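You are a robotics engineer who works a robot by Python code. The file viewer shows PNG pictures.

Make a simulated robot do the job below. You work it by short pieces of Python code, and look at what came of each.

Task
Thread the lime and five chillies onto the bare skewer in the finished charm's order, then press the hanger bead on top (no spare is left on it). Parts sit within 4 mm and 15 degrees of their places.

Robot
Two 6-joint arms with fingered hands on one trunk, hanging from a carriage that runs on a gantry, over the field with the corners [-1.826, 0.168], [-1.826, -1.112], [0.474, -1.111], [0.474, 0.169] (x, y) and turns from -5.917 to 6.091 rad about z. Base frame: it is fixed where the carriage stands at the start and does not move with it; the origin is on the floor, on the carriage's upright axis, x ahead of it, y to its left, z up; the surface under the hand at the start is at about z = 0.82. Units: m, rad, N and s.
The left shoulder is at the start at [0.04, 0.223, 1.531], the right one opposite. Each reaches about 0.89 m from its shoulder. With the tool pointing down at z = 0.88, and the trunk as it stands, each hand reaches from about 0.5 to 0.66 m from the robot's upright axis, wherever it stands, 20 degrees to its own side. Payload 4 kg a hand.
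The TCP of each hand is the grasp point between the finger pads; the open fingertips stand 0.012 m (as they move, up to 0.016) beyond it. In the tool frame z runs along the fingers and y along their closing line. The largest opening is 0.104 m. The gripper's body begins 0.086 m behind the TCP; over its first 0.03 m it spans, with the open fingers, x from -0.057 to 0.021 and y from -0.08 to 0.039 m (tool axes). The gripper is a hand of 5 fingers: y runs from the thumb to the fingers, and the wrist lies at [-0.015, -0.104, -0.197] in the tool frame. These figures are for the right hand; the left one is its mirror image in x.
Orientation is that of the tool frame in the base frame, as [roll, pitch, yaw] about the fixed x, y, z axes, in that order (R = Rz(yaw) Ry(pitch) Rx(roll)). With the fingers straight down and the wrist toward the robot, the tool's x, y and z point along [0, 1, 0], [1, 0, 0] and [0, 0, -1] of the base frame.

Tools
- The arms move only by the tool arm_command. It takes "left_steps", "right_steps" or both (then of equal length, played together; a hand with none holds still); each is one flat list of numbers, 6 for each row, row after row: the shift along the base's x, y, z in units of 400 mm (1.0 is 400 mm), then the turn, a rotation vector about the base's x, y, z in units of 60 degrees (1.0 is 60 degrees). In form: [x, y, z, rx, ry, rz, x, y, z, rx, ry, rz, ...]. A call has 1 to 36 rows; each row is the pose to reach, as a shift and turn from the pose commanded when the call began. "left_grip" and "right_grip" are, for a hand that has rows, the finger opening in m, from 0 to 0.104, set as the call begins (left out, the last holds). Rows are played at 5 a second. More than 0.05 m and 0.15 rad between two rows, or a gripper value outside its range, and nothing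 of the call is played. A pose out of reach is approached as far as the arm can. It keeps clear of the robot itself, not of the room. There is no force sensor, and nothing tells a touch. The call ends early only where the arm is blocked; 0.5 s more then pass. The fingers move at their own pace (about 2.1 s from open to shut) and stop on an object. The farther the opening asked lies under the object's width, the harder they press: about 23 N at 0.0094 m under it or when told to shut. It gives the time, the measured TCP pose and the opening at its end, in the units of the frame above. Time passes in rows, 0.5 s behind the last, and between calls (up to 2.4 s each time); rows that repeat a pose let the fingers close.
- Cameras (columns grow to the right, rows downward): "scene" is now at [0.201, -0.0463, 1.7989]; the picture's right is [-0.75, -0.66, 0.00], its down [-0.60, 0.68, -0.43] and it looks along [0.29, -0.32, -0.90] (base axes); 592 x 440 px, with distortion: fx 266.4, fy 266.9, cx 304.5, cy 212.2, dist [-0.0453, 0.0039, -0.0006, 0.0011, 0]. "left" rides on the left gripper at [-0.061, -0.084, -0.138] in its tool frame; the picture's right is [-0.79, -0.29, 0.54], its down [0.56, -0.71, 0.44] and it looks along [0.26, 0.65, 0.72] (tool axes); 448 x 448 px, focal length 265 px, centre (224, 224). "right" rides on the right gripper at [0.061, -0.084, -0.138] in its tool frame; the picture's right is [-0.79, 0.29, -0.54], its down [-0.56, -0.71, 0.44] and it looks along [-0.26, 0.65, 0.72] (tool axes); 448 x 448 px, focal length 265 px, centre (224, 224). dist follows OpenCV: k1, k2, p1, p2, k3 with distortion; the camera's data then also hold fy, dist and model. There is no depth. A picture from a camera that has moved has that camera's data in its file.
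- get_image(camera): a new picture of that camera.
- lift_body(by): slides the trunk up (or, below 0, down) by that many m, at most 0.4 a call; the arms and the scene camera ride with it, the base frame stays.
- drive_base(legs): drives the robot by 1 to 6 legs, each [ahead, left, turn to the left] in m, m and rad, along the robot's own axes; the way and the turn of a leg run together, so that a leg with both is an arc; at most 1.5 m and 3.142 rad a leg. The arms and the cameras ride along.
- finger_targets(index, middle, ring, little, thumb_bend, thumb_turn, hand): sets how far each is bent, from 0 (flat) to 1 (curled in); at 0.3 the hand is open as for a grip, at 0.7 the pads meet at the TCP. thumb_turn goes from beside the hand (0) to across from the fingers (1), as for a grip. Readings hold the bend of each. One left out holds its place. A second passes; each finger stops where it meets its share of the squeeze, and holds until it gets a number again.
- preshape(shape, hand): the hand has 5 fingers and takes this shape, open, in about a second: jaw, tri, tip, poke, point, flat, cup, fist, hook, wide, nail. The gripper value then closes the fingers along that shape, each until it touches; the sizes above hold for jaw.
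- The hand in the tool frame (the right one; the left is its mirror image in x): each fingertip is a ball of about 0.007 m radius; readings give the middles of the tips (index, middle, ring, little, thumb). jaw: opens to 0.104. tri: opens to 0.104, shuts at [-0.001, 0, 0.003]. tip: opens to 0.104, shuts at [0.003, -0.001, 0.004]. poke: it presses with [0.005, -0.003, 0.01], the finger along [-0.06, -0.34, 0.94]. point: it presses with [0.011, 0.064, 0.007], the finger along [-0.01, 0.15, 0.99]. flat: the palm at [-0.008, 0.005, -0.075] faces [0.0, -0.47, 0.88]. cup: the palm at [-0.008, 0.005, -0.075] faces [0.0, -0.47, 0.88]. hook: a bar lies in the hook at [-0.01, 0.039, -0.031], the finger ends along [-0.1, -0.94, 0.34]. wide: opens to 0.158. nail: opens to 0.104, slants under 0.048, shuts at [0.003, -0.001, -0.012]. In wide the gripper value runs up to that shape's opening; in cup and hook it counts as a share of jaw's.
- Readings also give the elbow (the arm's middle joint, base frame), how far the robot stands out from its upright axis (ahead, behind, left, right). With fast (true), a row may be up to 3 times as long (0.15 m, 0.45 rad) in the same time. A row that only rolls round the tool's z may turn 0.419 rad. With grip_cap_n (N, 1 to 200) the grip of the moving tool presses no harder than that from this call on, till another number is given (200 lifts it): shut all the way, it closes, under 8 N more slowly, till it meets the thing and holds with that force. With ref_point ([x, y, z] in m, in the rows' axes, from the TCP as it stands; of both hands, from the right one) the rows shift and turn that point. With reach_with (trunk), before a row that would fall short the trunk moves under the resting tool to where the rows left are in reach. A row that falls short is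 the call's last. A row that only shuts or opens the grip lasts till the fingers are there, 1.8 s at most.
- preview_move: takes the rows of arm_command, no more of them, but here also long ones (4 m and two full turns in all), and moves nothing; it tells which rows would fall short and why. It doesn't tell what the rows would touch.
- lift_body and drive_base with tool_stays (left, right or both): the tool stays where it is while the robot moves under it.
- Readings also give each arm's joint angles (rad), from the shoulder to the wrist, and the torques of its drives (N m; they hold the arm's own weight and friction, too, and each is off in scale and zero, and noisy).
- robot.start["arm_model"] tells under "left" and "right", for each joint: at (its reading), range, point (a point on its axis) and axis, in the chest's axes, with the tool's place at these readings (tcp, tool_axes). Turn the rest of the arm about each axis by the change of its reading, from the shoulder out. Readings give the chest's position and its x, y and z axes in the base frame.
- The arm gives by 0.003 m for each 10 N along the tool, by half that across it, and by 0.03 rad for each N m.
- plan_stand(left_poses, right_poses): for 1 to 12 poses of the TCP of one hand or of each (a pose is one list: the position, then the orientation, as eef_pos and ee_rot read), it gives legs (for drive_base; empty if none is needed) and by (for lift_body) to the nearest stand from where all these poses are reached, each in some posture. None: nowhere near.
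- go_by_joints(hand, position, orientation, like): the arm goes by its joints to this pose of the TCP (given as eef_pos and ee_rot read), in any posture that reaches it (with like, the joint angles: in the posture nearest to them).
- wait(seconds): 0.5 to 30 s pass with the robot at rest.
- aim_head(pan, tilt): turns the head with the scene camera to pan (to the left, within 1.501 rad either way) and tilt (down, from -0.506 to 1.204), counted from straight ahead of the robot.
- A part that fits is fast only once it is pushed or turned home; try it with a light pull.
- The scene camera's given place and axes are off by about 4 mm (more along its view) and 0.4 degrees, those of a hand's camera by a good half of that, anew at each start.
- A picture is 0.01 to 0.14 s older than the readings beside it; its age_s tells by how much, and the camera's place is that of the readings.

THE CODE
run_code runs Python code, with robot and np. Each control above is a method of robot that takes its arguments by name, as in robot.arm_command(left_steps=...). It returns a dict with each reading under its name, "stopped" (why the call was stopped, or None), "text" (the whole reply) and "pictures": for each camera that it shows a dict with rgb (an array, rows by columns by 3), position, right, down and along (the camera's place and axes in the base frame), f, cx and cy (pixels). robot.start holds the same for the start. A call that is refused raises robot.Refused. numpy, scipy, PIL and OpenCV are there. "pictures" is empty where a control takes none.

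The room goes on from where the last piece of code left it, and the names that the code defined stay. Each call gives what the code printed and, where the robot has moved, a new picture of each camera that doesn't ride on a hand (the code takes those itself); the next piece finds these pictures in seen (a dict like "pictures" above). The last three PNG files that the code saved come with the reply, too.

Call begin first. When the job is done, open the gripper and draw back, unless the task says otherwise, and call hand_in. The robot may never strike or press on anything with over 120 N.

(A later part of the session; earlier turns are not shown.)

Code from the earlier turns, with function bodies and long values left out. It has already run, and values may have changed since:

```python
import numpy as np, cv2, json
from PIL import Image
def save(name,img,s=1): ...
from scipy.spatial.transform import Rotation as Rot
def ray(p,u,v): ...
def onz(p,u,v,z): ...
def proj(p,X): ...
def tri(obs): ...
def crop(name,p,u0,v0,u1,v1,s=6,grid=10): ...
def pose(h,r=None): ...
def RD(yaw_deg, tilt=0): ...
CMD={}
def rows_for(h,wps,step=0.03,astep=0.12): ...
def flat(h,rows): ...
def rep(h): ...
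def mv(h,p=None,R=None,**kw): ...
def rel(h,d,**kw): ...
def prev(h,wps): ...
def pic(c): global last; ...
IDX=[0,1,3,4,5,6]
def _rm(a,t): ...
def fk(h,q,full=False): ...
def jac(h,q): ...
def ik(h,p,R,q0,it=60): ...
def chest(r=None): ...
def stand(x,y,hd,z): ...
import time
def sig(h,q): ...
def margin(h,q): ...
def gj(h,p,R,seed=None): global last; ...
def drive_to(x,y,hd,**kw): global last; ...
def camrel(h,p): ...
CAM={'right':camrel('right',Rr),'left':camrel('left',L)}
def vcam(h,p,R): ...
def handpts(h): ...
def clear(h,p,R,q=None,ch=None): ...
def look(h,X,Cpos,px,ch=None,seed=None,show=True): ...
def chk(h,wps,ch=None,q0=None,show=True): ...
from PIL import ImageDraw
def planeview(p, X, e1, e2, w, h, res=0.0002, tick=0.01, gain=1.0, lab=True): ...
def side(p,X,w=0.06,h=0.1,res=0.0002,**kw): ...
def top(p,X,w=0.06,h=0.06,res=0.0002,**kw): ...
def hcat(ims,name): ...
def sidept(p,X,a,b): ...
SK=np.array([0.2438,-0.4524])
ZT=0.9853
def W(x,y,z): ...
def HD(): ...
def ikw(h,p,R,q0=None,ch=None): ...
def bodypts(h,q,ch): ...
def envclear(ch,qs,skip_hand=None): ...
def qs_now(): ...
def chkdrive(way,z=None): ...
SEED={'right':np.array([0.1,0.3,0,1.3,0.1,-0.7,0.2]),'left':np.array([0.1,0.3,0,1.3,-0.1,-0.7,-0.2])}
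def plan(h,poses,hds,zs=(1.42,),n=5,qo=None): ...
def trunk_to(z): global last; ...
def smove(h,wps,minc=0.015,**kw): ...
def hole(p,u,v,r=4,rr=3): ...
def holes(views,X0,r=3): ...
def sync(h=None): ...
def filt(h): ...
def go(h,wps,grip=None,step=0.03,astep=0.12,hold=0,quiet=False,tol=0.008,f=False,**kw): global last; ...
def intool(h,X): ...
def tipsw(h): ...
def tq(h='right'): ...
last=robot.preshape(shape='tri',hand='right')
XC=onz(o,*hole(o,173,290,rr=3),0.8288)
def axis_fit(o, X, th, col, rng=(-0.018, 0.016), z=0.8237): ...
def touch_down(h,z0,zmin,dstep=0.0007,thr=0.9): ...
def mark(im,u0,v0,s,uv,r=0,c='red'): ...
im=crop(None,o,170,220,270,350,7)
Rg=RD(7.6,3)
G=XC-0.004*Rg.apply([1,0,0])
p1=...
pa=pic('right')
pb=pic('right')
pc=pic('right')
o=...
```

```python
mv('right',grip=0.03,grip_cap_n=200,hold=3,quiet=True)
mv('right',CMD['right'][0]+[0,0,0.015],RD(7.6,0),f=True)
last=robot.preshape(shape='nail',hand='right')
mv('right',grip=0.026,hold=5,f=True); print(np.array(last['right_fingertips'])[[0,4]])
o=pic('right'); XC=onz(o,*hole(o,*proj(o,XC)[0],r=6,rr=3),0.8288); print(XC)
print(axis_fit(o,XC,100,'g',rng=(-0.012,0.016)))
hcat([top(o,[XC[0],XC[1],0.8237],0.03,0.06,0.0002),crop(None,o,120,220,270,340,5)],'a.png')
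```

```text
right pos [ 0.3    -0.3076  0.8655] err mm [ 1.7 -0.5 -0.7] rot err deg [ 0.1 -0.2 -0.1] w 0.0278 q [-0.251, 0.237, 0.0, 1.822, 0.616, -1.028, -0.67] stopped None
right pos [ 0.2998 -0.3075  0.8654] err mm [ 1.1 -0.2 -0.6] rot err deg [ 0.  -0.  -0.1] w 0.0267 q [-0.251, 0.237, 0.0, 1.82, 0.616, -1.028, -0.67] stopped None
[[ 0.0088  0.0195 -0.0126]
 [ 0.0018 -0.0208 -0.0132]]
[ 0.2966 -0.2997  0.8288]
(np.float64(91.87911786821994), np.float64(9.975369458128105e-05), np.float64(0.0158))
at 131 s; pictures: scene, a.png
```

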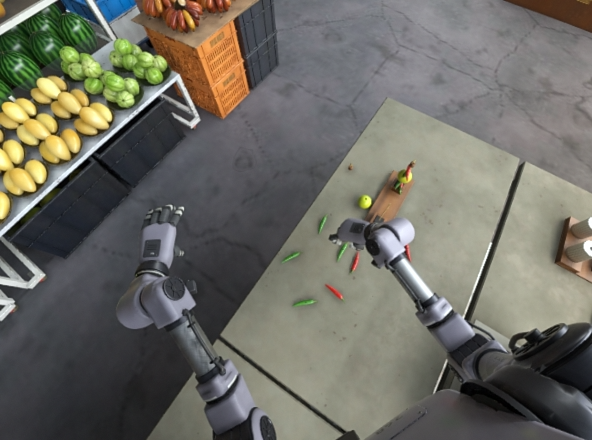

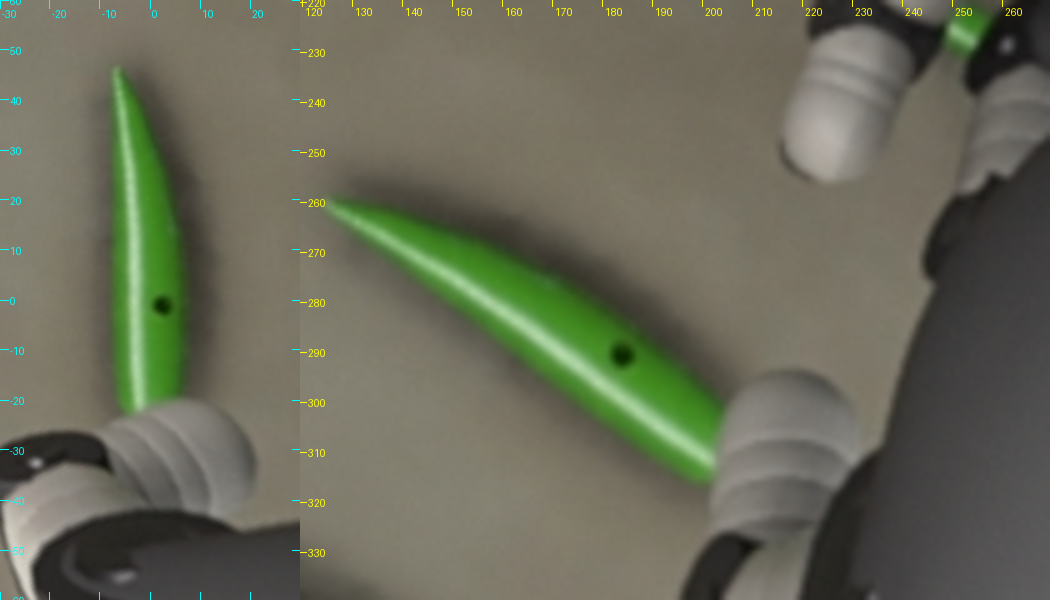

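```python
def servo_hole(h,X,tgt,z,zh=0.8288,n=2,rr=4,r=5):
    for i in range(n+1):
        o=pic(h); uv=hole(o,*proj(o,X)[0],r=r,rr=rr); Xh=onz(o,*uv,zh)
        p,R=pose(h); want=Xh-R.apply([tgt[0],tgt[1],0]); d=want-p; d[2]=0
        print('  hole px',np.round(uv,1),'world',Xh,'corr mm',np.round(d[:2]*1000,1))
        if i==n or np.linalg.norm(d)>0.012: break
        q=CMD[h][0]+d; q[2]=z; mv(h,q,step=0.01,quiet=True,hold=1)
    return o,Xh,d
Rg=RD(92-100); TG=(0.010,-0.0039)
G=XC-Rg.apply([*TG,0]); G[2]=0.84
smove('right',[(G,Rg)],f=True,step=0.01)
o,XC,d=servo_hole('right',XC,TG,0.832,n=1)
crop('a.png',o,120,220,270,340,5)
```

```text
chk right ok err 0.0000 margin 0.33 sig 0.119 dq 0.07 clear table/charm/skewer [0.006 0.177 0.071] q [-0.27  0.15  0.    1.74  0.4  -0.86 -0.43]
right pos [ 0.3009 -0.309   0.8416] err mm [1.9 1.1 1.6] rot err deg [ 0.1  0.2 -0. ] w 0.0267 q [-0.267, 0.148, 0.0, 1.744, 0.4, -0.871, -0.429] stopped None
  hole px [195.5 282.3] world [ 0.2964 -0.2997  0.8288] corr mm [-2.  -1.1]
  hole px [201.6 274.6] world [ 0.2961 -0.3009  0.8288] corr mm [ 1.7 -1. ]
at 133 s; pictures: scene, a.png
```

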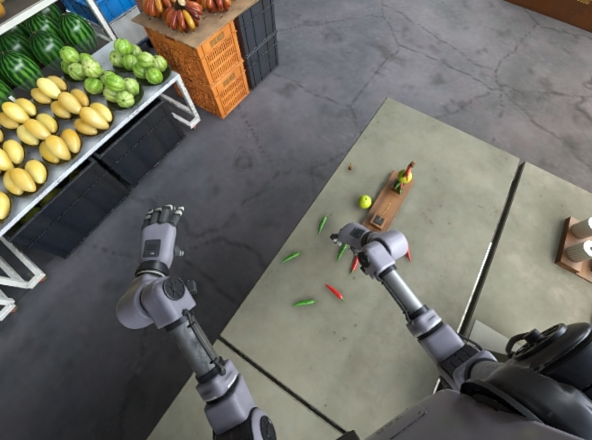

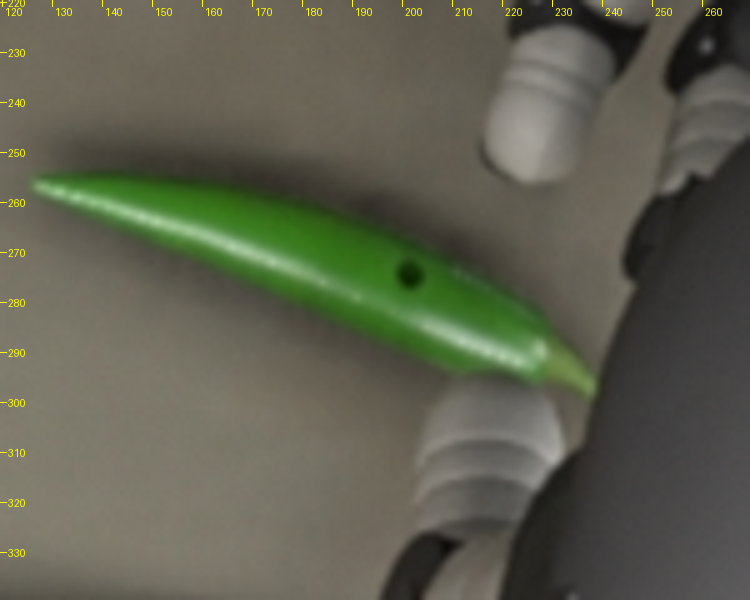

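```python
mv('right',[CMD['right'][0][0]+0.001,CMD['right'][0][1]-0.0007,0.822],step=0.005,hold=1)
touch_down('right',0.820,0.812,dstep=0.001)
pa=pic('right'); print(np.array(last['right_fingertips'])[[0,4]].ravel())
mv('right',grip=0.0,grip_cap_n=5,hold=8); print(tq(),np.array(last['right_fingertips'])[[0,4]].ravel())
pb=pic('right')
rel('right',[0,0,0.02],step=0.005,hold=2); print(tq(),np.array(last['right_fingertips'])[[0,4]].ravel())
pc=pic('right')
hcat([crop(None,o,120,220,250,330,5) for o in (pa,pb,pc)],'a.png')
for o in (pa,pb,pc): print(hole(o,210,268,r=7,rr=4))
```

```text
right pos [ 0.2992 -0.3121  0.8223] err mm [ 0.7 -0.5  0.3] rot err deg [0.1 0.  0.1] w 0.0267 q [-0.251, 0.148, 0.0, 1.674, 0.422, -0.822, -0.463] stopped None
   z cmd 0.8190 meas 0.8195 elbow 7.20 wrist 0.79
   z cmd 0.8180 meas 0.8190 elbow 7.29 wrist 0.82
   z cmd 0.8170 meas 0.8173 elbow 7.26 wrist 0.80
   z cmd 0.8160 meas 0.8152 elbow 7.22 wrist 0.81
   z cmd 0.8150 meas 0.8153 elbow 7.55 wrist 0.73
   z cmd 0.8140 meas 0.8151 elbow 6.74 wrist 0.63
   z cmd 0.8130 meas 0.8150 elbow 6.53 wrist 0.50
   z cmd 0.8120 meas 0.8148 elbow 5.40 wrist 0.24
[ 0.0088  0.0185 -0.0128 -0.0002 -0.0215 -0.0124]
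right pos [ 0.298  -0.3126  0.8148] err mm [-0.5 -1.   2.8] rot err deg [-0.  -0.1  0.1] w 0.0087 q [-0.244, 0.145, 0.0, 1.641, 0.431, -0.799, -0.478] stopped None
[ 3.06  2.9   5.3  -0.67  0.28  0.1 ] [ 0.0066  0.0077 -0.0118  0.0003 -0.0148 -0.0144]
right pos [ 0.2963 -0.3135  0.8323] err mm [-2.2 -1.9  0.3] rot err deg [ 0. -0.  0.] w 0.0051 q [-0.264, 0.157, 0.0, 1.712, 0.415, -0.846, -0.443] stopped None
[ 5.    3.29  7.1  -0.62  0.82  0.09] [ 0.0067  0.007  -0.0121  0.0016 -0.0135 -0.0137]
(212.8276735477524, 265.3703234286647)
(211.4331299677178, 269.74268727118584)
(207.34107964173324, 273.3848946986202)
at 142 s; pictures: scene, a.png
```

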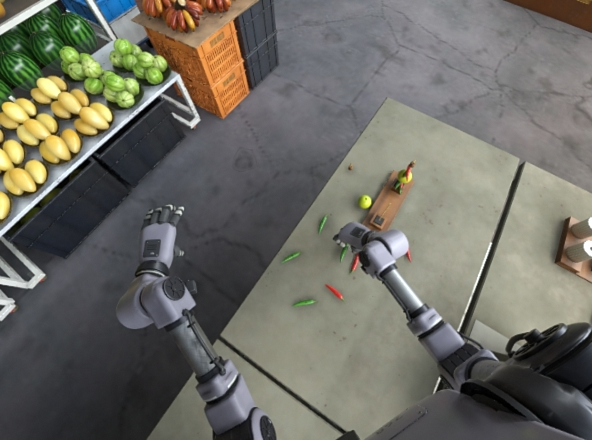

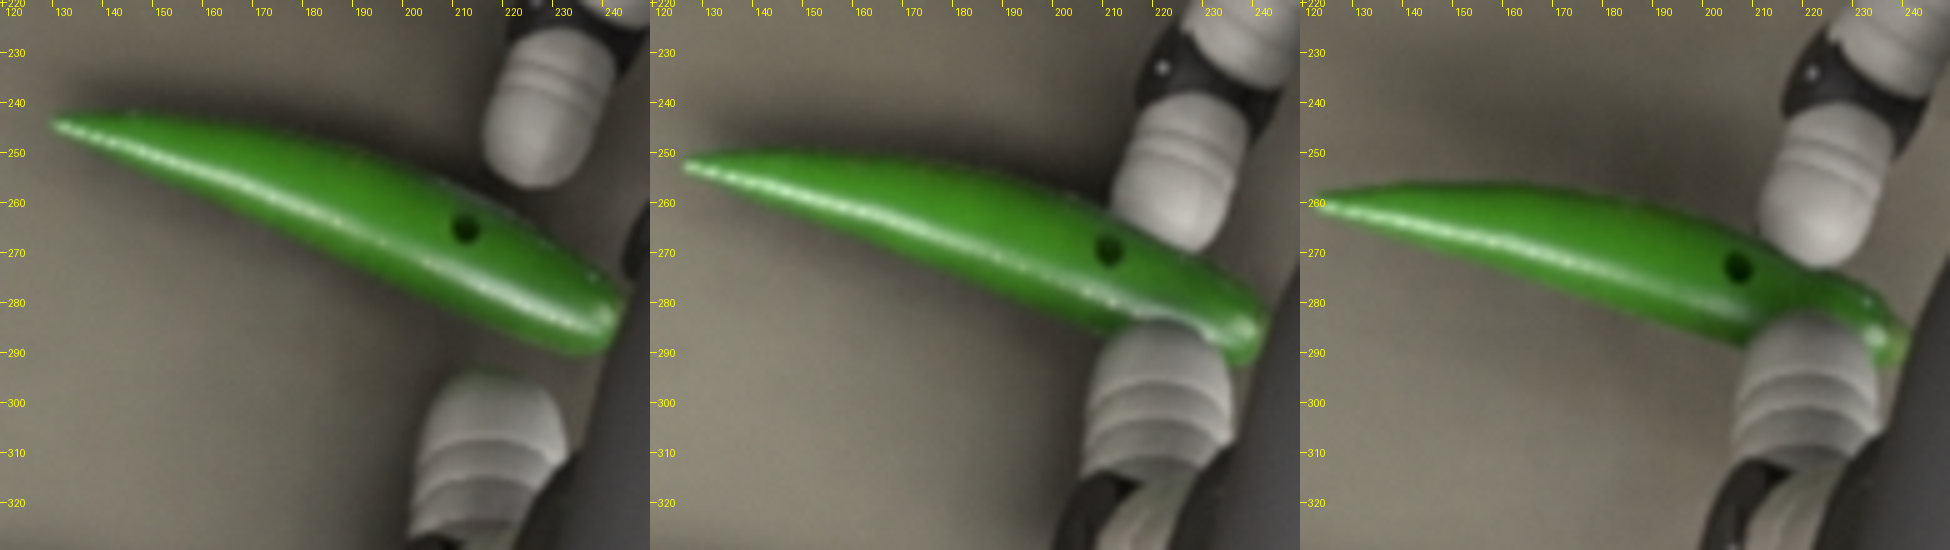

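```python
for i in range(2):
    last=robot.wait(seconds=3); o=pic('right'); print(hole(o,207,273,r=7,rr=4),last['right_width'],np.array(last['right_fingertips'])[[0,4]].ravel())
for d in ([0.02,0,0.01],[-0.02,0,-0.01]):
    rel('right',d,quiet=True); o=pic('right'); print(hole(o,207,273,r=7,rr=4),last['right_width'],np.array(last['right_fingertips'])[[0,4]].ravel())
crop('a.png',o,110,220,260,330,7)
```

```text
(207.67829255029562, 274.76210305504617) 0.0047 [ 0.0078  0.0071 -0.0115 -0.0005 -0.013  -0.0122]
(207.37402509325196, 274.67548321464903) 0.0047 [ 0.0078  0.0071 -0.0115 -0.0005 -0.013  -0.0122]
(207.3990109427225, 274.56298807185027) 0.0047 [ 0.0078  0.0071 -0.0115 -0.0005 -0.013  -0.0122]
(206.99678456591639, 272.9667738478028) 0.0047 [ 0.0078  0.0071 -0.0115  0.001  -0.0124 -0.0131]
at 149 s; pictures: scene, a.png
```

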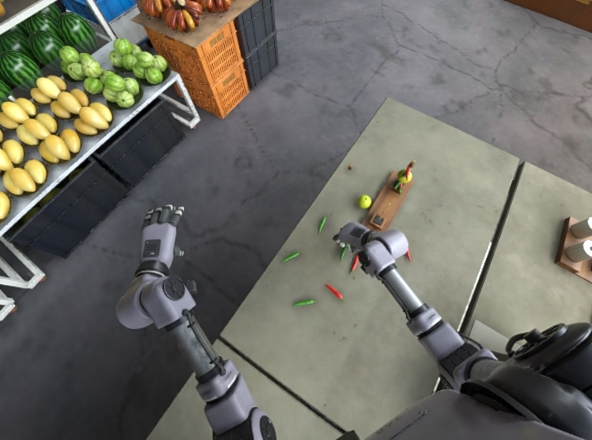

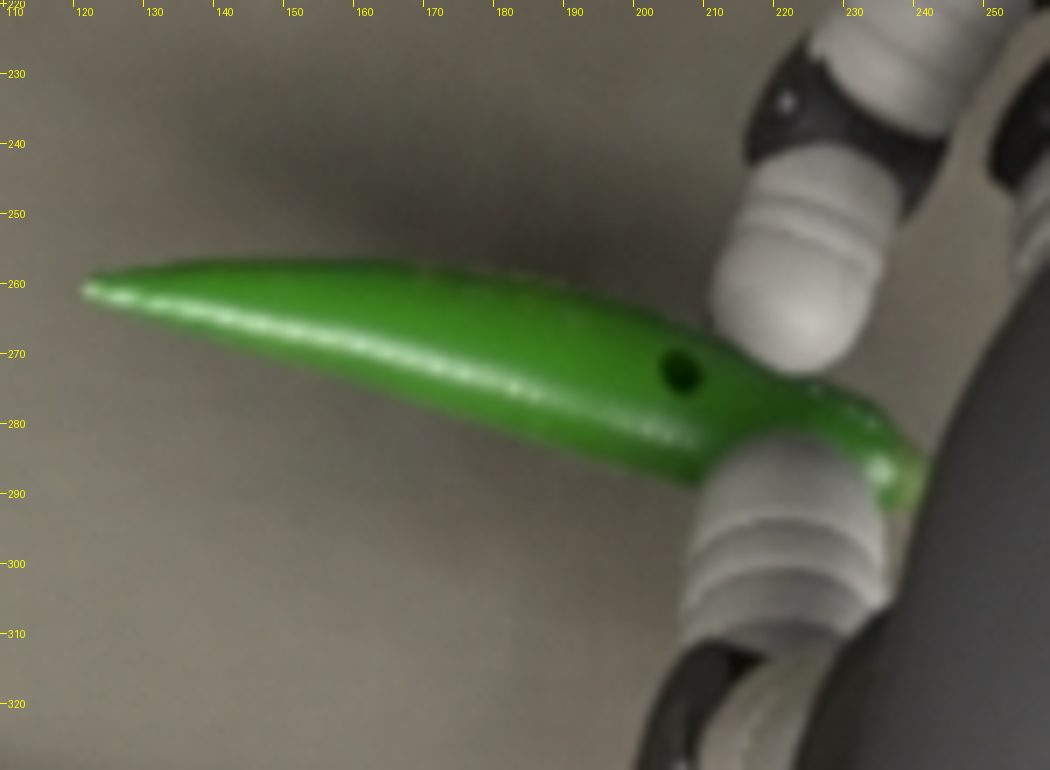

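```python
def look2(h,X,Cpos,px,ch,rolls=range(0,360,20),others=None):
    t,M=CAM[h]; X=np.array(X,float); Cpos=np.array(Cpos,float)
    dc=np.array([(px[0]-224)/264.7,(px[1]-224)/264.7,1]); dt=M@dc/np.linalg.norm(dc)
    dw=(X-Cpos)/np.linalg.norm(X-Cpos)
    R0=Rot.align_vectors([dw],[dt])[0]; out=[]
    for a in rolls:
        R=Rot.from_rotvec(dw*np.radians(a))*R0; p=Cpos-R.apply(t)
        if R.apply([0,-1,0])[2]>0.6 and False: continue
        if min(clear(h,p,R))<0.05: continue
        wr=ch[1].T@(p+R.apply([0,-0.104,-0.197])-ch[0])
        if wr[1]<0.02: continue
        q,e,mg,sg=ikw(h,p,R,SEED[h],ch)
        if e>1e-3 or sig(h,q)[1]>0: continue
        w,r=bodypts(h,q,ch); dm=1
        if others is not None: dm=(np.linalg.norm(w[:,None]-others[0][None],axis=2)-r[:,None]-others[1][None]).min()
        out.append((min(mg/0.15,sg/0.06,dm/0.05,1.5),p,R,q,mg,sg,dm))
    out.sort(key=lambda o:-o[0]); return out
t0=time.time(); res=[]
for hd,bx,by,z in [(-90,0.42,0.05,1.45),(-90,0.38,0.05,1.45),(-90,0.38,0.12,1.45),(-90,0.36,0.12,1.40)]:
    ch=stand(bx,by,np.radians(hd),z)
    for psi in (-85,-65):
        sc=[];Ws=[];rs=[]
        for zz in (1.02,0.93,0.845):
            q,e,mg,sg=ikw('right',[*SK,zz],RD(psi),SEED['right'],ch); sc.append((e,mg,sg)); w,r=bodypts('right',q,ch); Ws.append(w); rs.append(r)
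        print((hd,bx,by,z),psi,'right e,mg,sg',np.round([np.max(sc,0)[0],*np.min(sc,0)[1:]],3))
    oth=(np.vstack(Ws),np.concatenate(rs))
    for az,el,d in [(0,30,0.24),(15,30,0.24),(-15,30,0.24),(10,20,0.22)]:
        Cp=np.array([*SK,ZT])+d*np.array([np.cos(np.radians(az))*np.cos(np.radians(el)),np.sin(np.radians(az))*np.cos(np.radians(el)),np.sin(np.radians(el))])
        for px in [(350,250),(340,150)]:
            o=look2('left',[*SK,ZT],Cp,px,ch,others=oth)
            if o and o[0][0]>0.3: o=o[0]; print('    ',az,el,d,px,np.round(o[0],2),o[1],np.round(o[2].as_euler('xyz',degrees=True)),np.round(o[3],2),np.round(o[4:],3))
print(time.time()-t0)
```

```text
(-90, 0.42, 0.05, 1.45) -85 right e,mg,sg [ 0.    -0.108  0.108]
(-90, 0.42, 0.05, 1.45) -65 right e,mg,sg [0.    0.025 0.123]
(-90, 0.38, 0.05, 1.45) -85 right e,mg,sg [ 0.022 -0.202  0.099]
(-90, 0.38, 0.05, 1.45) -65 right e,mg,sg [ 0.    -0.113  0.124]
(-90, 0.38, 0.12, 1.45) -85 right e,mg,sg [ 0.    -0.113  0.086]
(-90, 0.38, 0.12, 1.45) -65 right e,mg,sg [ 0.    -0.011  0.109]
(-90, 0.36, 0.12, 1.4) -85 right e,mg,sg [ 0.017 -0.161  0.105]
(-90, 0.36, 0.12, 1.4) -65 right e,mg,sg [ 0.    -0.08   0.127]
8.937793970108032
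at 149 s; pictures: none, as the robot has not moved
```

```python
t0=time.time(); res=[]
for hd,bx,by,z in [(-90,0.45,0.05,1.42),(-90,0.42,0.10,1.42),(-90,0.45,0.10,1.42)]:
    ch=stand(bx,by,np.radians(hd),z)
    for psi in (-70,-40,-55):
        sc=[];Ws=[];rs=[]
        for zz in (1.02,0.93,0.845):
            q,e,mg,sg=ikw('right',[*SK,zz],RD(psi),SEED['right'],ch); sc.append((e,mg,sg)); w,r=bodypts('right',q,ch); Ws.append(w); rs.append(r)
        print((hd,bx,by,z),psi,'right e,mg,sg',np.round([np.max(sc,0)[0],*np.min(sc,0)[1:]],3))
    oth=(np.vstack(Ws),np.concatenate(rs))
    for az,el,d in [(0,25,0.28),(-15,25,0.28),(0,25,0.33),(15,25,0.33),(-15,25,0.33)]:
        Cp=np.array([*SK,ZT])+d*np.array([np.cos(np.radians(az))*np.cos(np.radians(el)),np.sin(np.radians(az))*np.cos(np.radians(el)),np.sin(np.radians(el))])
        for px in [(350,250),(340,130),(400,330)]:
            o=look2('left',[*SK,ZT],Cp,px,ch,others=oth)
            if o and o[0][0]>0.1: o=o[0]; print('    ',az,el,d,px,np.round(o[0],2),o[1],np.round(o[2].as_euler('xyz',degrees=True)),np.round(o[3],2),np.round(o[4:],3))
print(time.time()-t0)
```

```text
(-90, 0.45, 0.05, 1.42) -70 right e,mg,sg [0.    0.097 0.114]
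(-90, 0.45, 0.05, 1.42) -40 right e,mg,sg [0.    0.257 0.115]
(-90, 0.45, 0.05, 1.42) -55 right e,mg,sg [0.    0.193 0.113]
     -15 25 0.28 (340, 130) 0.3 [ 0.3284 -0.4675  1.1392] [-75. -65.  96.] [ 0.5  -0.22  0.    1.06 -1.92  1.71 -0.42] [0.045 0.107 0.034]
     0 25 0.33 (350, 250) 0.4 [ 0.3833 -0.3939  1.0983] [-103.  -50.  117.] [ 0.28 -0.17  0.    1.53 -2.21  1.91 -0.4 ] [0.06  0.145 0.091]
     0 25 0.33 (340, 130) 0.34 [ 0.3773 -0.4171  1.1549] [-68. -52.  98.] [ 0.23 -0.17  0.    1.52 -1.89  1.65 -0.49] [0.05  0.138 0.07 ]
     -15 25 0.33 (340, 130) 0.88 [ 0.3722 -0.4792  1.1603] [-75. -65.  96.] [ 0.54 -0.14  0.    1.09 -1.84  1.76 -0.36] [0.132 0.11  0.068]
(-90, 0.42, 0.1, 1.42) -70 right e,mg,sg [0.    0.044 0.13 ]
(-90, 0.42, 0.1, 1.42) -40 right e,mg,sg [0.    0.206 0.111]
(-90, 0.42, 0.1, 1.42) -55 right e,mg,sg [0.    0.133 0.126]
     0 25 0.28 (350, 250) 0.55 [ 0.338  -0.3939  1.0771] [-103.  -50.  117.] [ 0.42 -0.17  0.    1.27 -2.23  1.81 -0.5 ] [0.082 0.125 0.045]
     0 25 0.28 (340, 130) 0.47 [ 0.332  -0.4171  1.1338] [-68. -52.  98.] [ 0.36 -0.17  0.    1.25 -1.9   1.59 -0.61] [0.07  0.12  0.034]
     -15 25 0.28 (340, 130) 0.68 [ 0.3284 -0.4675  1.1392] [-75. -65.  96.] [ 0.68 -0.14  0.    0.79 -1.86  1.7  -0.52] [0.152 0.083 0.034]
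     0 25 0.33 (350, 250) 0.89 [ 0.3833 -0.3939  1.0983] [-103.  -50.  117.] [ 0.43 -0.08  0.    1.34 -2.13  1.87 -0.45] [0.133 0.132 0.091]
     0 25 0.33 (340, 130) 1.1 [ 0.3773 -0.4171  1.1549] [-68. -52.  98.] [ 0.37 -0.08  0.    1.33 -1.8   1.64 -0.53] [0.164 0.127 0.07 ]
     15 25 0.33 (350, 250) 0.31 [ 0.3655 -0.3536  1.0906] [-99. -43. 126.] [ 0.16 -0.16  0.    1.7  -2.26  1.72 -0.4 ] [0.047 0.144 0.072]
     15 25 0.33 (340, 130) 0.25 [ 0.3625 -0.3591  1.1435] [-67. -38. 106.] [ 0.08 -0.16  0.    1.66 -1.94  1.49 -0.71] [0.038 0.136 0.058]
     -15 25 0.33 (340, 130) 1.35 [ 0.3722 -0.4792  1.1603] [-75. -65.  96.] [ 0.71 -0.07  0.    0.81 -1.8   1.76 -0.48] [0.232 0.085 0.068]
(-90, 0.45, 0.1, 1.42) -70 right e,mg,sg [0.    0.139 0.13 ]
(-90, 0.45, 0.1, 1.42) -40 right e,mg,sg [0.    0.28  0.108]
(-90, 0.45, 0.1, 1.42) -55 right e,mg,sg [0.    0.219 0.122]
     0 25 0.28 (350, 250) 0.15 [ 0.338  -0.3939  1.0771] [-103.  -50.  117.] [ 0.42 -0.23  0.    1.24 -2.29  1.78 -0.5 ] [0.022 0.121 0.045]
     -15 25 0.28 (340, 130) 0.68 [ 0.3284 -0.4675  1.1392] [-75. -65.  96.] [ 0.69 -0.19  0.    0.75 -1.89  1.66 -0.53] [0.106 0.078 0.034]
     0 25 0.33 (350, 250) 0.73 [ 0.3833 -0.3939  1.0983] [-103.  -50.  117.] [ 0.43 -0.14  0.    1.32 -2.19  1.85 -0.45] [0.11  0.131 0.091]
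     0 25 0.33 (340, 130) 0.66 [ 0.3773 -0.4171  1.1549] [-68. -52.  98.] [ 0.37 -0.14  0.    1.32 -1.87  1.62 -0.54] [0.099 0.125 0.07 ]
     -15 25 0.33 (340, 130) 1.22 [ 0.3722 -0.4792  1.1603] [-75. -65.  96.] [ 0.72 -0.12  0.    0.79 -1.83  1.72 -0.49] [0.183 0.082 0.068]
16.42876172065735
at 149 s; pictures: none, as the robot has not moved
```

```python
from scipy.optimize import minimize
def viewopt(X,ch,oth,el=25,az=None,q0=(0.35,-0.1,1.4,1.0,-0.85,-1.3),h='left',pxc=(365,200)):
    c,C=ch; X=np.array(X)
    def ev(v):
        q=np.zeros(7); q[IDX]=v; p,R=fk(h,q); p=C@p+c; R=Rot.from_matrix(C@R); cam=vcam(h,p,R)
        uv=proj(cam,X)[0]; d=cam['position']-X; D=np.linalg.norm(d); e=np.degrees(np.arcsin(d[2]/D)); a=np.degrees(np.arctan2(d[1],d[0]))
        w,r=bodypts(h,q,ch); dm=(np.linalg.norm(w[:,None]-oth[0][None],axis=2)-r[:,None]-oth[1][None]).min()
        mg=min(margin(h,q),q[1]+0.18+0.17*max(q[0],0)); cl=min(clear(h,p,R))
        cost=D*100+((uv[0]-pxc[0])/20)**2+((uv[1]-pxc[1])/60)**2+((e-el)/6)**2+(max(0,0.08-mg)/0.01)**2+(max(0,0.06-dm)/0.005)**2+(max(0,0.07-cl)/0.005)**2+0.3*np.sum((v-np.array(q0))**2)
        if az is not None: cost+=((a-az)/12)**2
        return cost,(p,R,q,uv,D,e,a,mg,dm,cl)
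    r=minimize(lambda v:ev(v)[0],np.array(q0),method='BFGS',options=dict(maxiter=80))
    o=ev(r.x)[1]; print('cost %.1f'%r.fun,o[0],np.round(o[1].as_euler('xyz',degrees=True)),np.round(o[2],2),'px',np.round(o[3]),'D,el,az,mg,dm,cl',np.round(o[4:],3)); return o
for hd,bx,by,z in [(-90,0.42,0.10,1.42),(-90,0.41,0.15,1.40),(-90,0.44,0.12,1.42)]:
    ch=stand(bx,by,np.radians(hd),z); sc=[];Ws=[];rs=[]
    for zz in (1.02,0.93,0.845):
        q,e,mg,sg=ikw('right',[*SK,zz],RD(-55),SEED['right'],ch); sc.append((e,mg,sg)); w,r=bodypts('right',q,ch); Ws.append(w); rs.append(r)
    print((hd,bx,by,z),'right e,mg,sg',np.round([np.max(sc,0)[0],*np.min(sc,0)[1:]],3))
    oth=(np.vstack(Ws),np.concatenate(rs))
    for el in (15,28): viewopt([*SK,ZT],ch,oth,el)
```

```text
(-90, 0.42, 0.1, 1.42) right e,mg,sg [0.    0.133 0.126]
cost 26.4 [ 0.3826 -0.4932  0.9614] [144.  34. -49.] [ 0.41 -0.17  0.    1.17  1.1  -0.99 -0.78] px [377. 202.] D,el,az,mg,dm,cl [ 0.258 13.826 15.724  0.08   0.059  0.07 ]
cost 27.5 [ 0.3938 -0.4931  0.9721] [172.  40. -38.] [ 0.59 -0.2   0.    1.04  0.76 -1.26 -0.39] px [372. 192.] D,el,az,mg,dm,cl [ 0.269 26.788  4.461  0.079  0.059  0.07 ]
(-90, 0.41, 0.15, 1.4) right e,mg,sg [0.    0.148 0.106]
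cost 26.0 [ 0.3836 -0.4843  0.9614] [145.  30. -44.] [ 0.47 -0.18  0.    1.15  1.02 -0.9  -0.72] px [380. 194.] D,el,az,mg,dm,cl [ 0.252 14.271 21.289  0.08   0.058  0.077]
cost 26.6 [ 0.3894 -0.4895  0.9774] [165.  32. -39.] [ 0.64 -0.21  0.    1.04  0.72 -1.14 -0.46] px [375. 188.] D,el,az,mg,dm,cl [ 0.259 27.093 12.365  0.08   0.059  0.07 ]
(-90, 0.44, 0.12, 1.42) right e,mg,sg [0.    0.205 0.113]
cost 26.4 [ 0.3821 -0.4929  0.9615] [144.  35. -50.] [ 0.51 -0.19  0.    1.    1.15 -0.94 -0.83] px [376. 206.] D,el,az,mg,dm,cl [ 0.259 13.729 15.375  0.08   0.059  0.07 ]
cost 27.5 [ 0.3944 -0.4935  0.9717] [173.  40. -38.] [ 0.71 -0.22  0.    0.84  0.76 -1.18 -0.43] px [372. 190.] D,el,az,mg,dm,cl [ 0.269 27.     4.072  0.079  0.059  0.07 ]
at 149 s; pictures: none, as the robot has not moved
```

```python
def arc_to(x,y,hd,n=2,**kw):
    global last
    cur=np.array(last['robot x, y, heading'],float); tg=np.array([x,y,hd]); legs=[]
    for i in range(n):
        a=cur+(tg-cur)*i/n; b=cur+(tg-cur)*(i+1)/n; d=Rot.from_euler('z',-a[2]).apply([*(b-a)[:2],0])[:2]; t=b[2]-a[2]
        if abs(t)>1e-4:
            Vm=np.array([[np.sin(t),-(1-np.cos(t))],[1-np.cos(t),np.sin(t)]])/t; d=np.linalg.solve(Vm,d)
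        legs.append([float(d[0]),float(d[1]),float(t)])
    last=robot.drive_base(legs=legs,**kw); sync()
    extra=[l for l in last['text'].split('\n') if l and not l.startswith(('t:','left_','right_','trunk travel','robot x','stands out','chest ','head pan')) and 'joints allow' not in l]
    print('base',last['robot x, y, heading'],'chest',last['chest position'],last['stopped'],extra)
def chkstay(h,tg,n=8):
    cur=np.array(last['robot x, y, heading'],float); z=chest()[0][2]; q=np.array(last[h+'_joint angles']); qs=qs_now(); o=[]
    for s in np.linspace(0,1,n):
        ch=stand(*(cur+(np.array(tg)-cur)*s),z); q,e,mg,sg=ikw(h,*CMD[h],q,ch); qs[h]=q; o.append([-e,mg,sg,*envclear(ch,qs,h)])
    o=np.min(o,0); print('stay: e,mg,sg',np.round(o[:3],3),'clear',np.round(o[3:],3)); return o[0]>-1e-3 and o[1]>0.03 and o[2]>0.04 and o[3:].min()>0.03
TS=(0.42,0.13,-np.pi/2)
smove('right',[(CMD['right'][0]+[0,0,0.04],None),([0.2,-0.31,0.88],RD(-42))],step=0.02,astep=0.08)
print(hole(pic('right'),207,273,r=7,rr=4),last['right_width'])
if chkstay('right',TS):
    arc_to(*TS,tool_stays='right'); rep('right')
o=pic('right'); print(hole(o,207,273,r=7,rr=4),last['right_width'])
crop('a.png',o,110,220,260,330,5)
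```

```text
chk right ok err 0.0000 margin 0.32 sig 0.120 dq 0.11 clear table/charm/skewer [0.018 0.163 0.046] q [-0.58  0.14  0.    1.97 -0.14 -0.78  0.42]
right pos [ 0.2006 -0.3098  0.8802] err mm [0.6 0.2 0.2] rot err deg [ 0.1 -0.2  0.3] w 0.0047 q [-0.578, 0.138, 0.0, 1.97, -0.127, -0.778, 0.414] stopped None
(206.58345978562443, 272.6559180482643) 0.0047
stay: e,mg,sg [-0.     0.266  0.12 ] clear [-0.053  0.088  0.086  0.152  0.166  0.24   0.17 ]
(206.5692137202386, 272.66998893188463) 0.0047
at 151 s; pictures: scene, a.png
```

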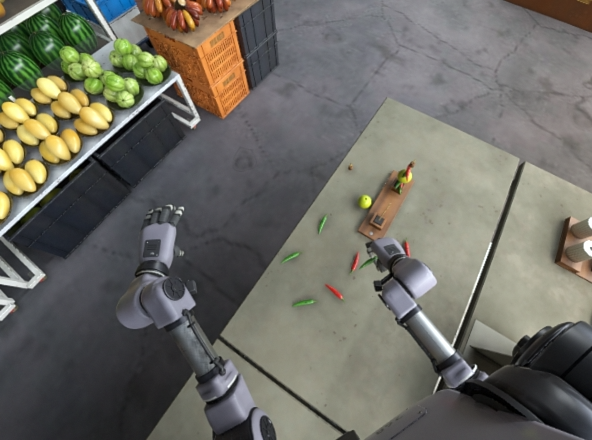

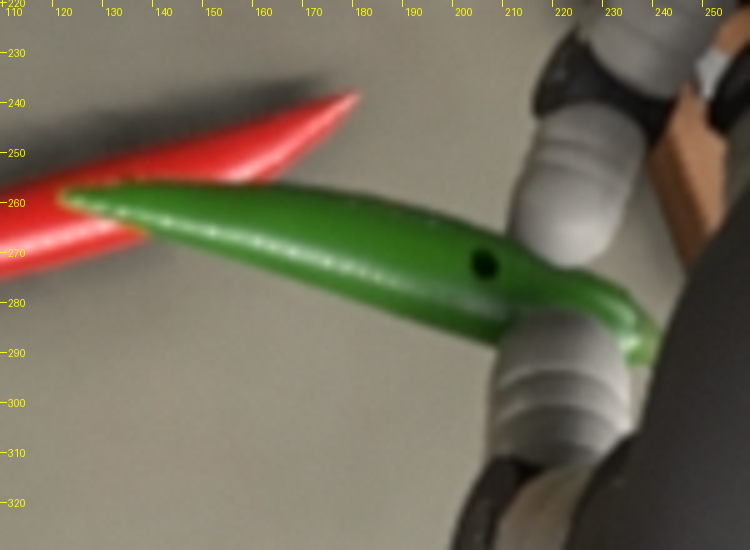

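```python
print(last['right_elbow'],last['right_joint torques']); w,r=bodypts('right',qs_now()['right'],chest()); print(w[-6:],r[-6:])
last=robot.aim_head(pan=-1.5,tilt=1.2); Sa=pic('scene'); save('a.png',Sa['rgb'],2)
print(proj(Sa,[[-0.1978,-0.3096,1.14],[-0.167,-0.3316,0.82]]))
```

```text
[-0.1339, -0.0683, 1.147] [0.07, 2.35, 0.34, 7.24, -1.14, 0.77, 0.12]
[[ 0.0311 -0.1005  1.4504]
 [-0.051  -0.0835  1.2994]
 [-0.1332 -0.0666  1.1484]
 [-0.0515 -0.1085  1.1009]
 [ 0.0306 -0.1802  1.0894]
 [ 0.1127 -0.2518  1.0778]] [0.09  0.06  0.07  0.05  0.045 0.06 ]
[[403.0452 134.6402]
 [363.7824 186.8232]]
at 153 s; pictures: scene, a.png
```

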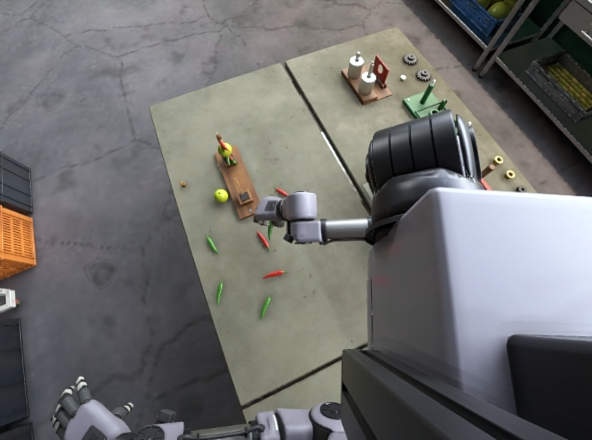

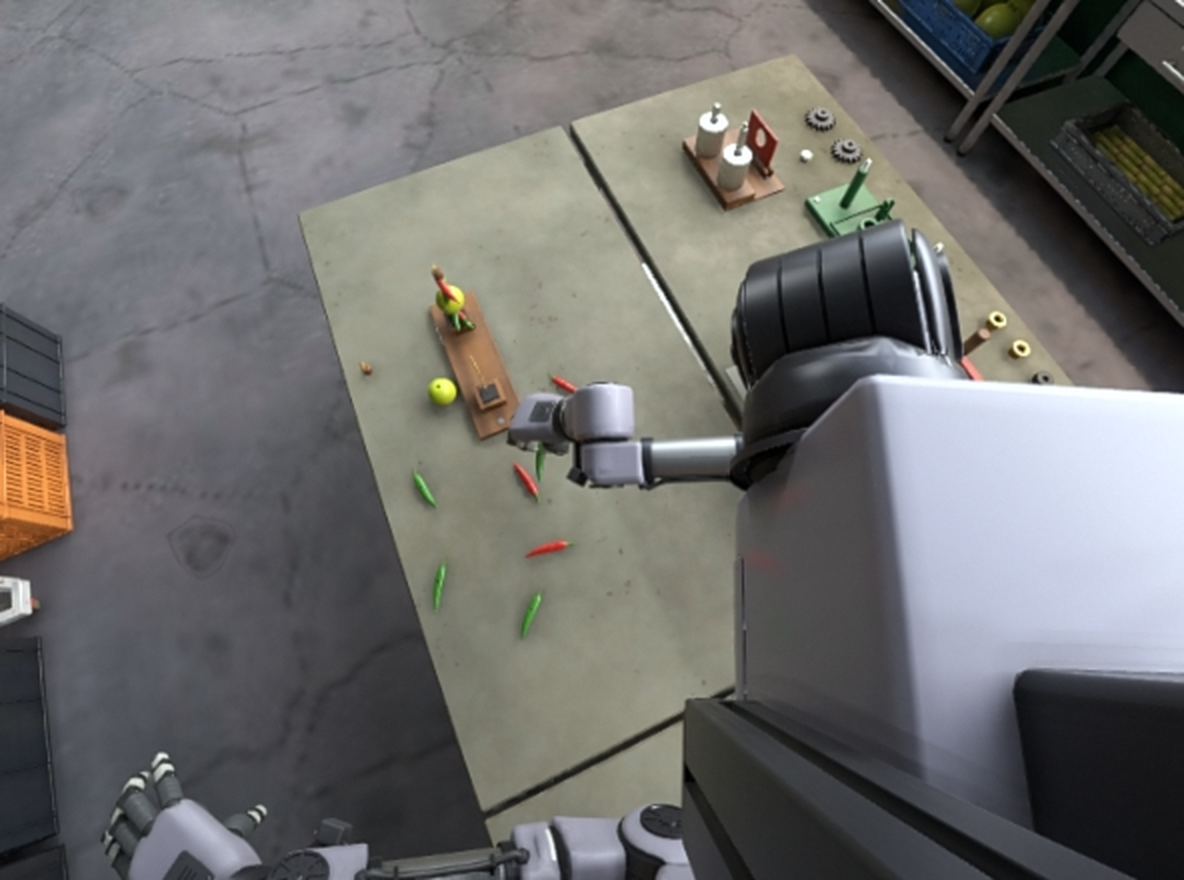

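```python
def chk(h,wps,ch=None,q0=None,show=True):
    q=np.array(last[h+'_joint angles'] if q0 is None else q0,float); W=[]; ch=ch or chest()
    for p,R in rows_for(h,wps,0.02,0.08):
        q2,e,mg,sg=ikw(h,p,R,q,ch); W.append([e,mg,sg,np.abs(q2-q).max(),*clear(h,p,R,q2,ch),envclear(ch,{h:q2})[:4].min()]); q=q2
    W=np.array(W)
    ok=W[:,0].max()<1e-3 and W[:,1].min()>0.02 and W[:,2].min()>0.025 and W[:,3].max()<0.35
    if show: print('chk',h,'ok' if ok else 'BAD','err %.4f margin %.2f sig %.3f dq %.2f'%(W[:,0].max(),W[:,1].min(),W[:,2].min(),W[:,3].max()),'clear table/charm/skewer/room',np.round(W[:,4:].min(0),3),'q',np.round(q,2))
    return ok,W[:,4:].min(0)
cur=np.array(last['robot x, y, heading'],float); q=qs_now()['right']
for s in (0,0.05,0.1,0.2,0.4):
    ch=stand(*(cur+(np.array(TS)-cur)*s),1.45); q=ikw('right',*CMD['right'],q,ch)[0]; print(s,bodypts('right',q,ch)[0][-4])
arc_to(*TS,tool_stays='right'); rep('right')
last=robot.aim_head(pan=-0.5,tilt=1.1)
o=pic('right'); print(hole(o,207,273,r=7,rr=4),last['right_width'])
crop('a.png',o,110,220,260,330,5)
S=pic('scene'); im=crop(None,S,300,130,592,440,3,grid=0)
for X_ in [[-0.1978,-0.3096,1.14],[-0.167,-0.3316,0.82]]: mark(im,300,130,3,proj(S,X_)[0])
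im.save('b.png')
```

```text
0 [-0.1334 -0.0663  1.1488]
0.05 [-0.1228 -0.0519  1.1467]
0.1 [-0.1117 -0.0384  1.1447]
0.2 [-0.0879 -0.014   1.1404]
0.4 [-0.0349  0.0255  1.1306]
base [0.418, 0.1328, -1.579] chest [0.4192, 0.1323, 1.4493] None []
right pos [ 0.1995 -0.3099  0.8792] err mm [0. 0. 0.] rot err deg [0. 0. 0.] w 0.0059 q [0.007, 0.079, 0.0, 1.66, 0.574, -1.239, -0.895] stopped None
(206.14171121819317, 274.4939624069943) 0.0056
at 164 s; pictures: scene, a.png, b.png
```

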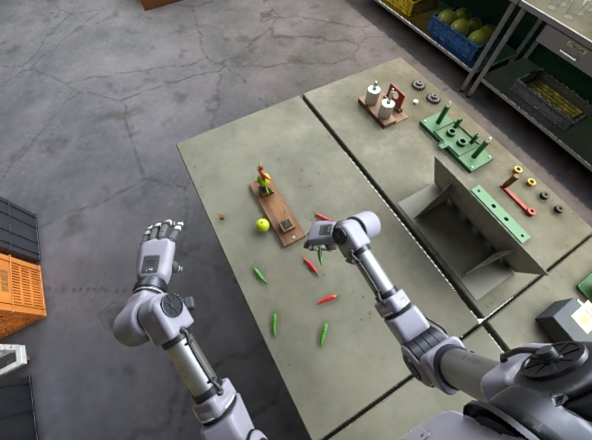

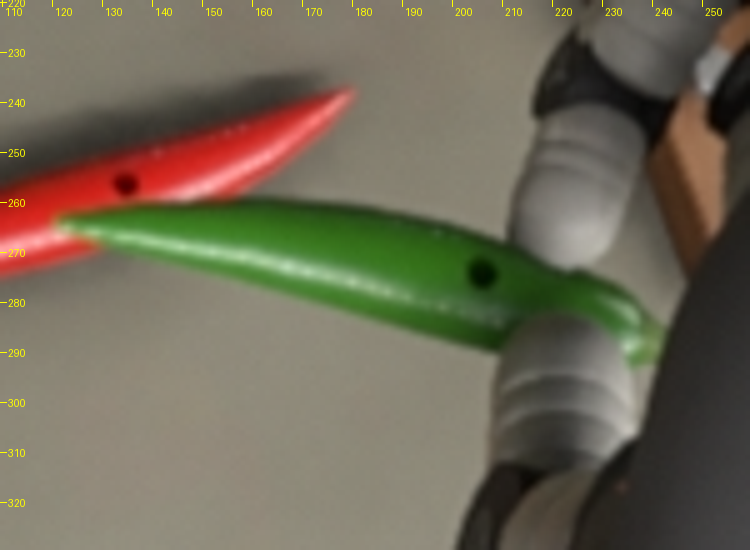

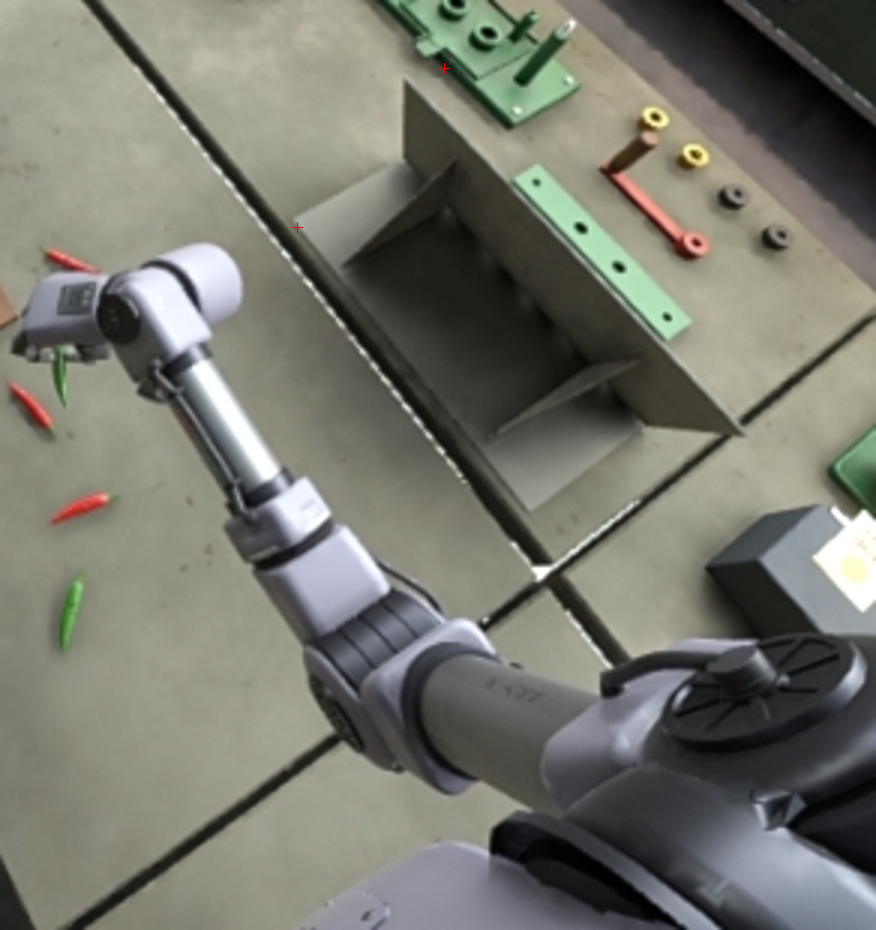

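```python
smove('right',[([0.2,-0.33,0.97],RD(-55))],step=0.02,astep=0.08)
trunk_to(1.41)
last=robot.preshape(shape='fist',hand='left')
ch=chest(); Ws=[];rs=[]
for zz in (1.02,0.93,0.845):
    q,e,mg,sg=ikw('right',[*SK,zz],RD(-55),SEED['right'],ch); w,r=bodypts('right',q,ch); Ws.append(w); rs.append(r); print(e,mg,sg)
oth=(np.vstack(Ws),np.concatenate(rs))
oL=viewopt([*SK,ZT],ch,oth,27)
LV=(oL[0],oL[1])
smove('left',[(LV[0]+[0.04,0,0.05],LV[1]),LV])
smove('right',[([0.21,-0.37,1.01],RD(-55)),([SK[0]-0.008,SK[1]-0.004,1.005],RD(-55))],step=0.02,astep=0.08,minc=-0.01)
Rr=pic('right'); L=pic('left')
hcat([Image.fromarray(o['rgb']).resize((896,896),Image.LANCZOS) for o in (Rr,L)],'a.png')
```

```text
chk right ok err 0.0000 margin 0.21 sig 0.122 dq 0.07 clear table/charm/skewer/room [0.063 0.151 0.046 0.114] q [ 0.03  0.02  0.    1.9   0.38 -1.39 -0.58]
right pos [ 0.1982 -0.3302  0.9705] err mm [-1.8 -0.2  0.5] rot err deg [-0.1 -0.2  0.3] w 0.0056 q [0.028, 0.038, 0.0, 1.904, 0.401, -1.389, -0.578] stopped None
chest [0.4203, 0.1338, 1.4102] None
1.0934955663865267e-07 0.15256121489480276 0.14310406512862384
2.8074459810013747e-08 0.15845955637381956 0.14093731555755123
1.7138358354311392e-07 0.17696059501246558 0.11031438804158941
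cost 26.8 [ 0.3894 -0.4903  0.9764] [164.  35. -41.] [ 0.6  -0.2   0.    1.06  0.77 -1.14 -0.47] px [372. 195.] D,el,az,mg,dm,cl [ 0.263 25.804 10.853  0.079  0.059  0.07 ]
chk left BAD err 0.0000 margin -0.00 sig 0.083 dq 0.10 clear table/charm/skewer/room [0.131 0.07  0.114 0.102] q [ 0.6  -0.2   0.    1.05  0.77 -1.14 -0.47]
NOT MOVED
chk right ok err 0.0000 margin 0.18 sig 0.114 dq 0.08 clear table/charm/skewer/room [ 0.113  0.02  -0.006  0.102] q [ 0.45 -0.08  0.    1.58  0.28 -1.48 -0.55]
right pos [ 0.2362 -0.4563  1.006 ] err mm [0.4 0.1 1. ] rot err deg [ 0.2  0.3 -0.1] w 0.005 q [0.445, -0.086, 0.0, 1.583, 0.265, -1.489, -0.55] stopped None
at 171 s; pictures: scene, a.png
```

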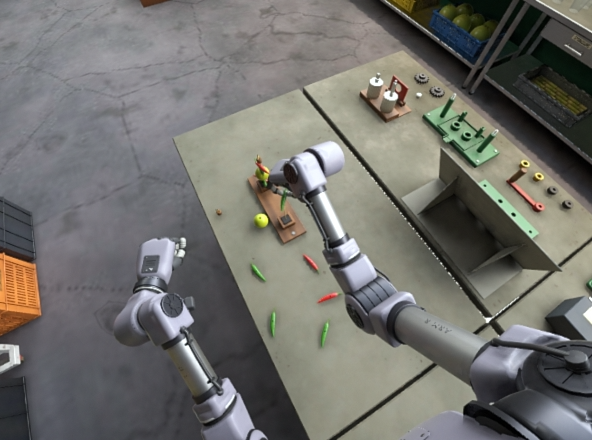

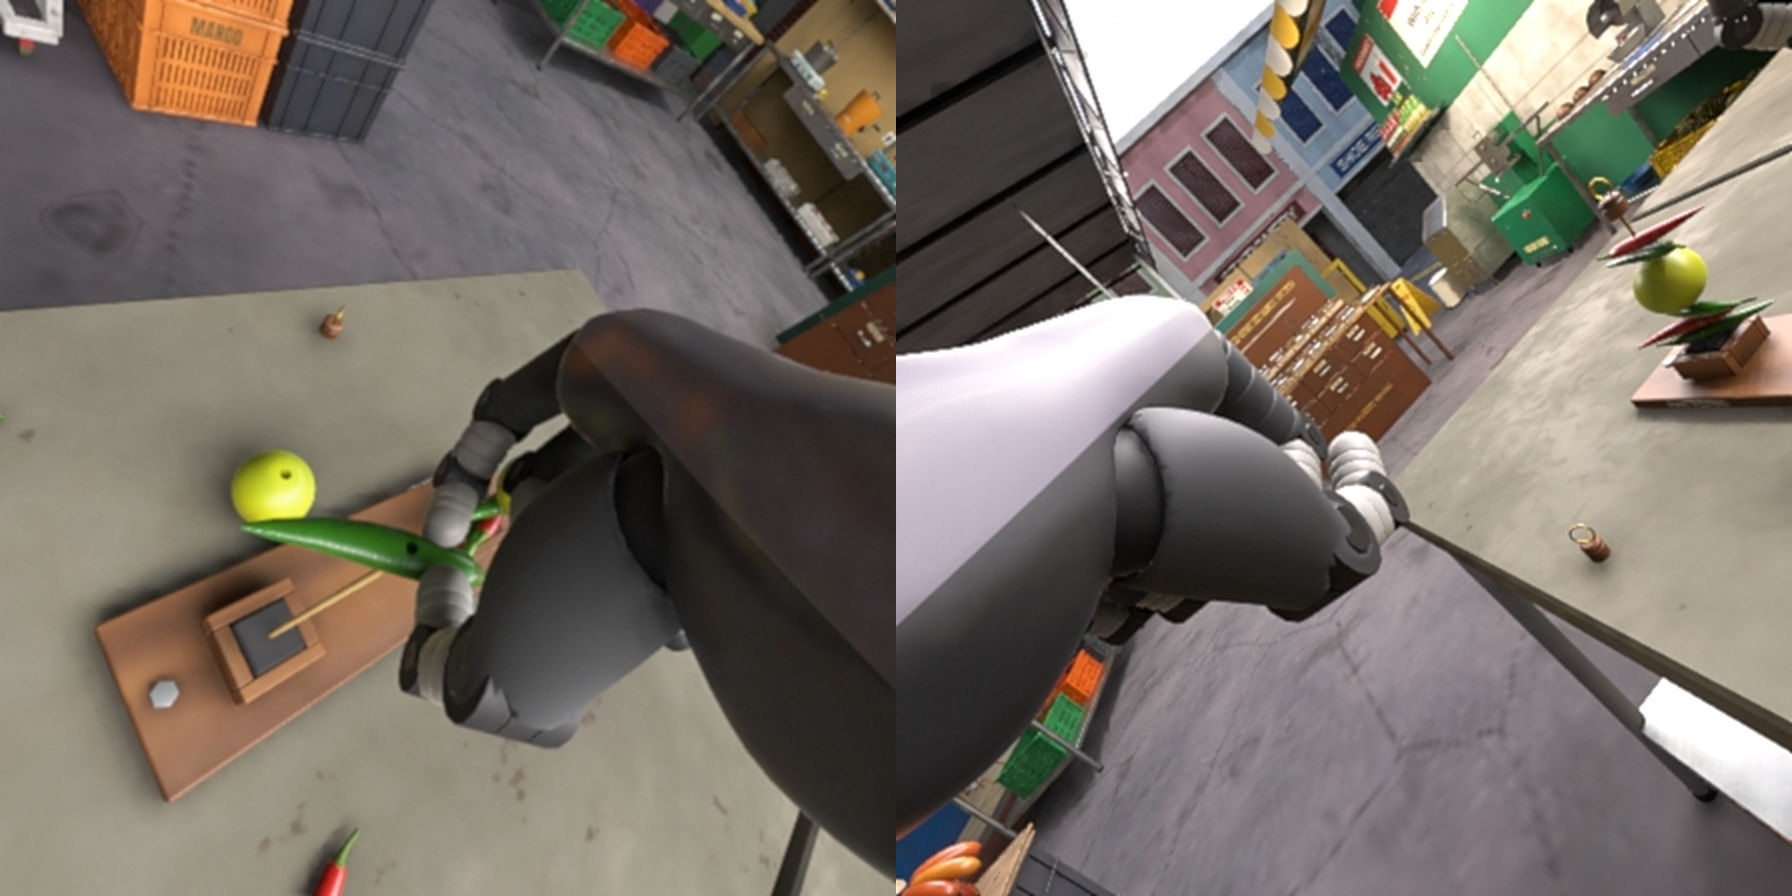

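```python
wl=[(LV[0]+[0.08,-0.02,0.03],LV[1]),LV]
prev('left',wl)
go('left',wl)
Rr=pic('right'); L=pic('left')
hcat([Image.fromarray(o['rgb']).resize((896,896),Image.LANCZOS) for o in (Rr,L)],'a.png')
T=np.array([*SK,ZT]); uv=proj(L,T)[0]; u,v=int(uv[0]),int(uv[1]-10)
crop('b.png',L,u-70,v-60,min(u+70,448),v+70,7)
```

```text
every row is in reach
left fingertips at the last pose, as now bent (base frame): [[0.423, -0.49, 1.023], [0.434, -0.498, 1.013], [0.448, -0.506, 1.008], [0.462, -0.514, 1.002], [0.38, -0.496, 1.006]]
left pos [ 0.3881 -0.4906  0.9757] err mm [-1.3 -0.3 -0.7] rot err deg [-0.  0. -0.] w 0.0 q [0.604, -0.202, 0.0, 1.051, 0.778, -1.14, -0.478] stopped None
at 174 s; pictures: scene, a.png, b.png
```

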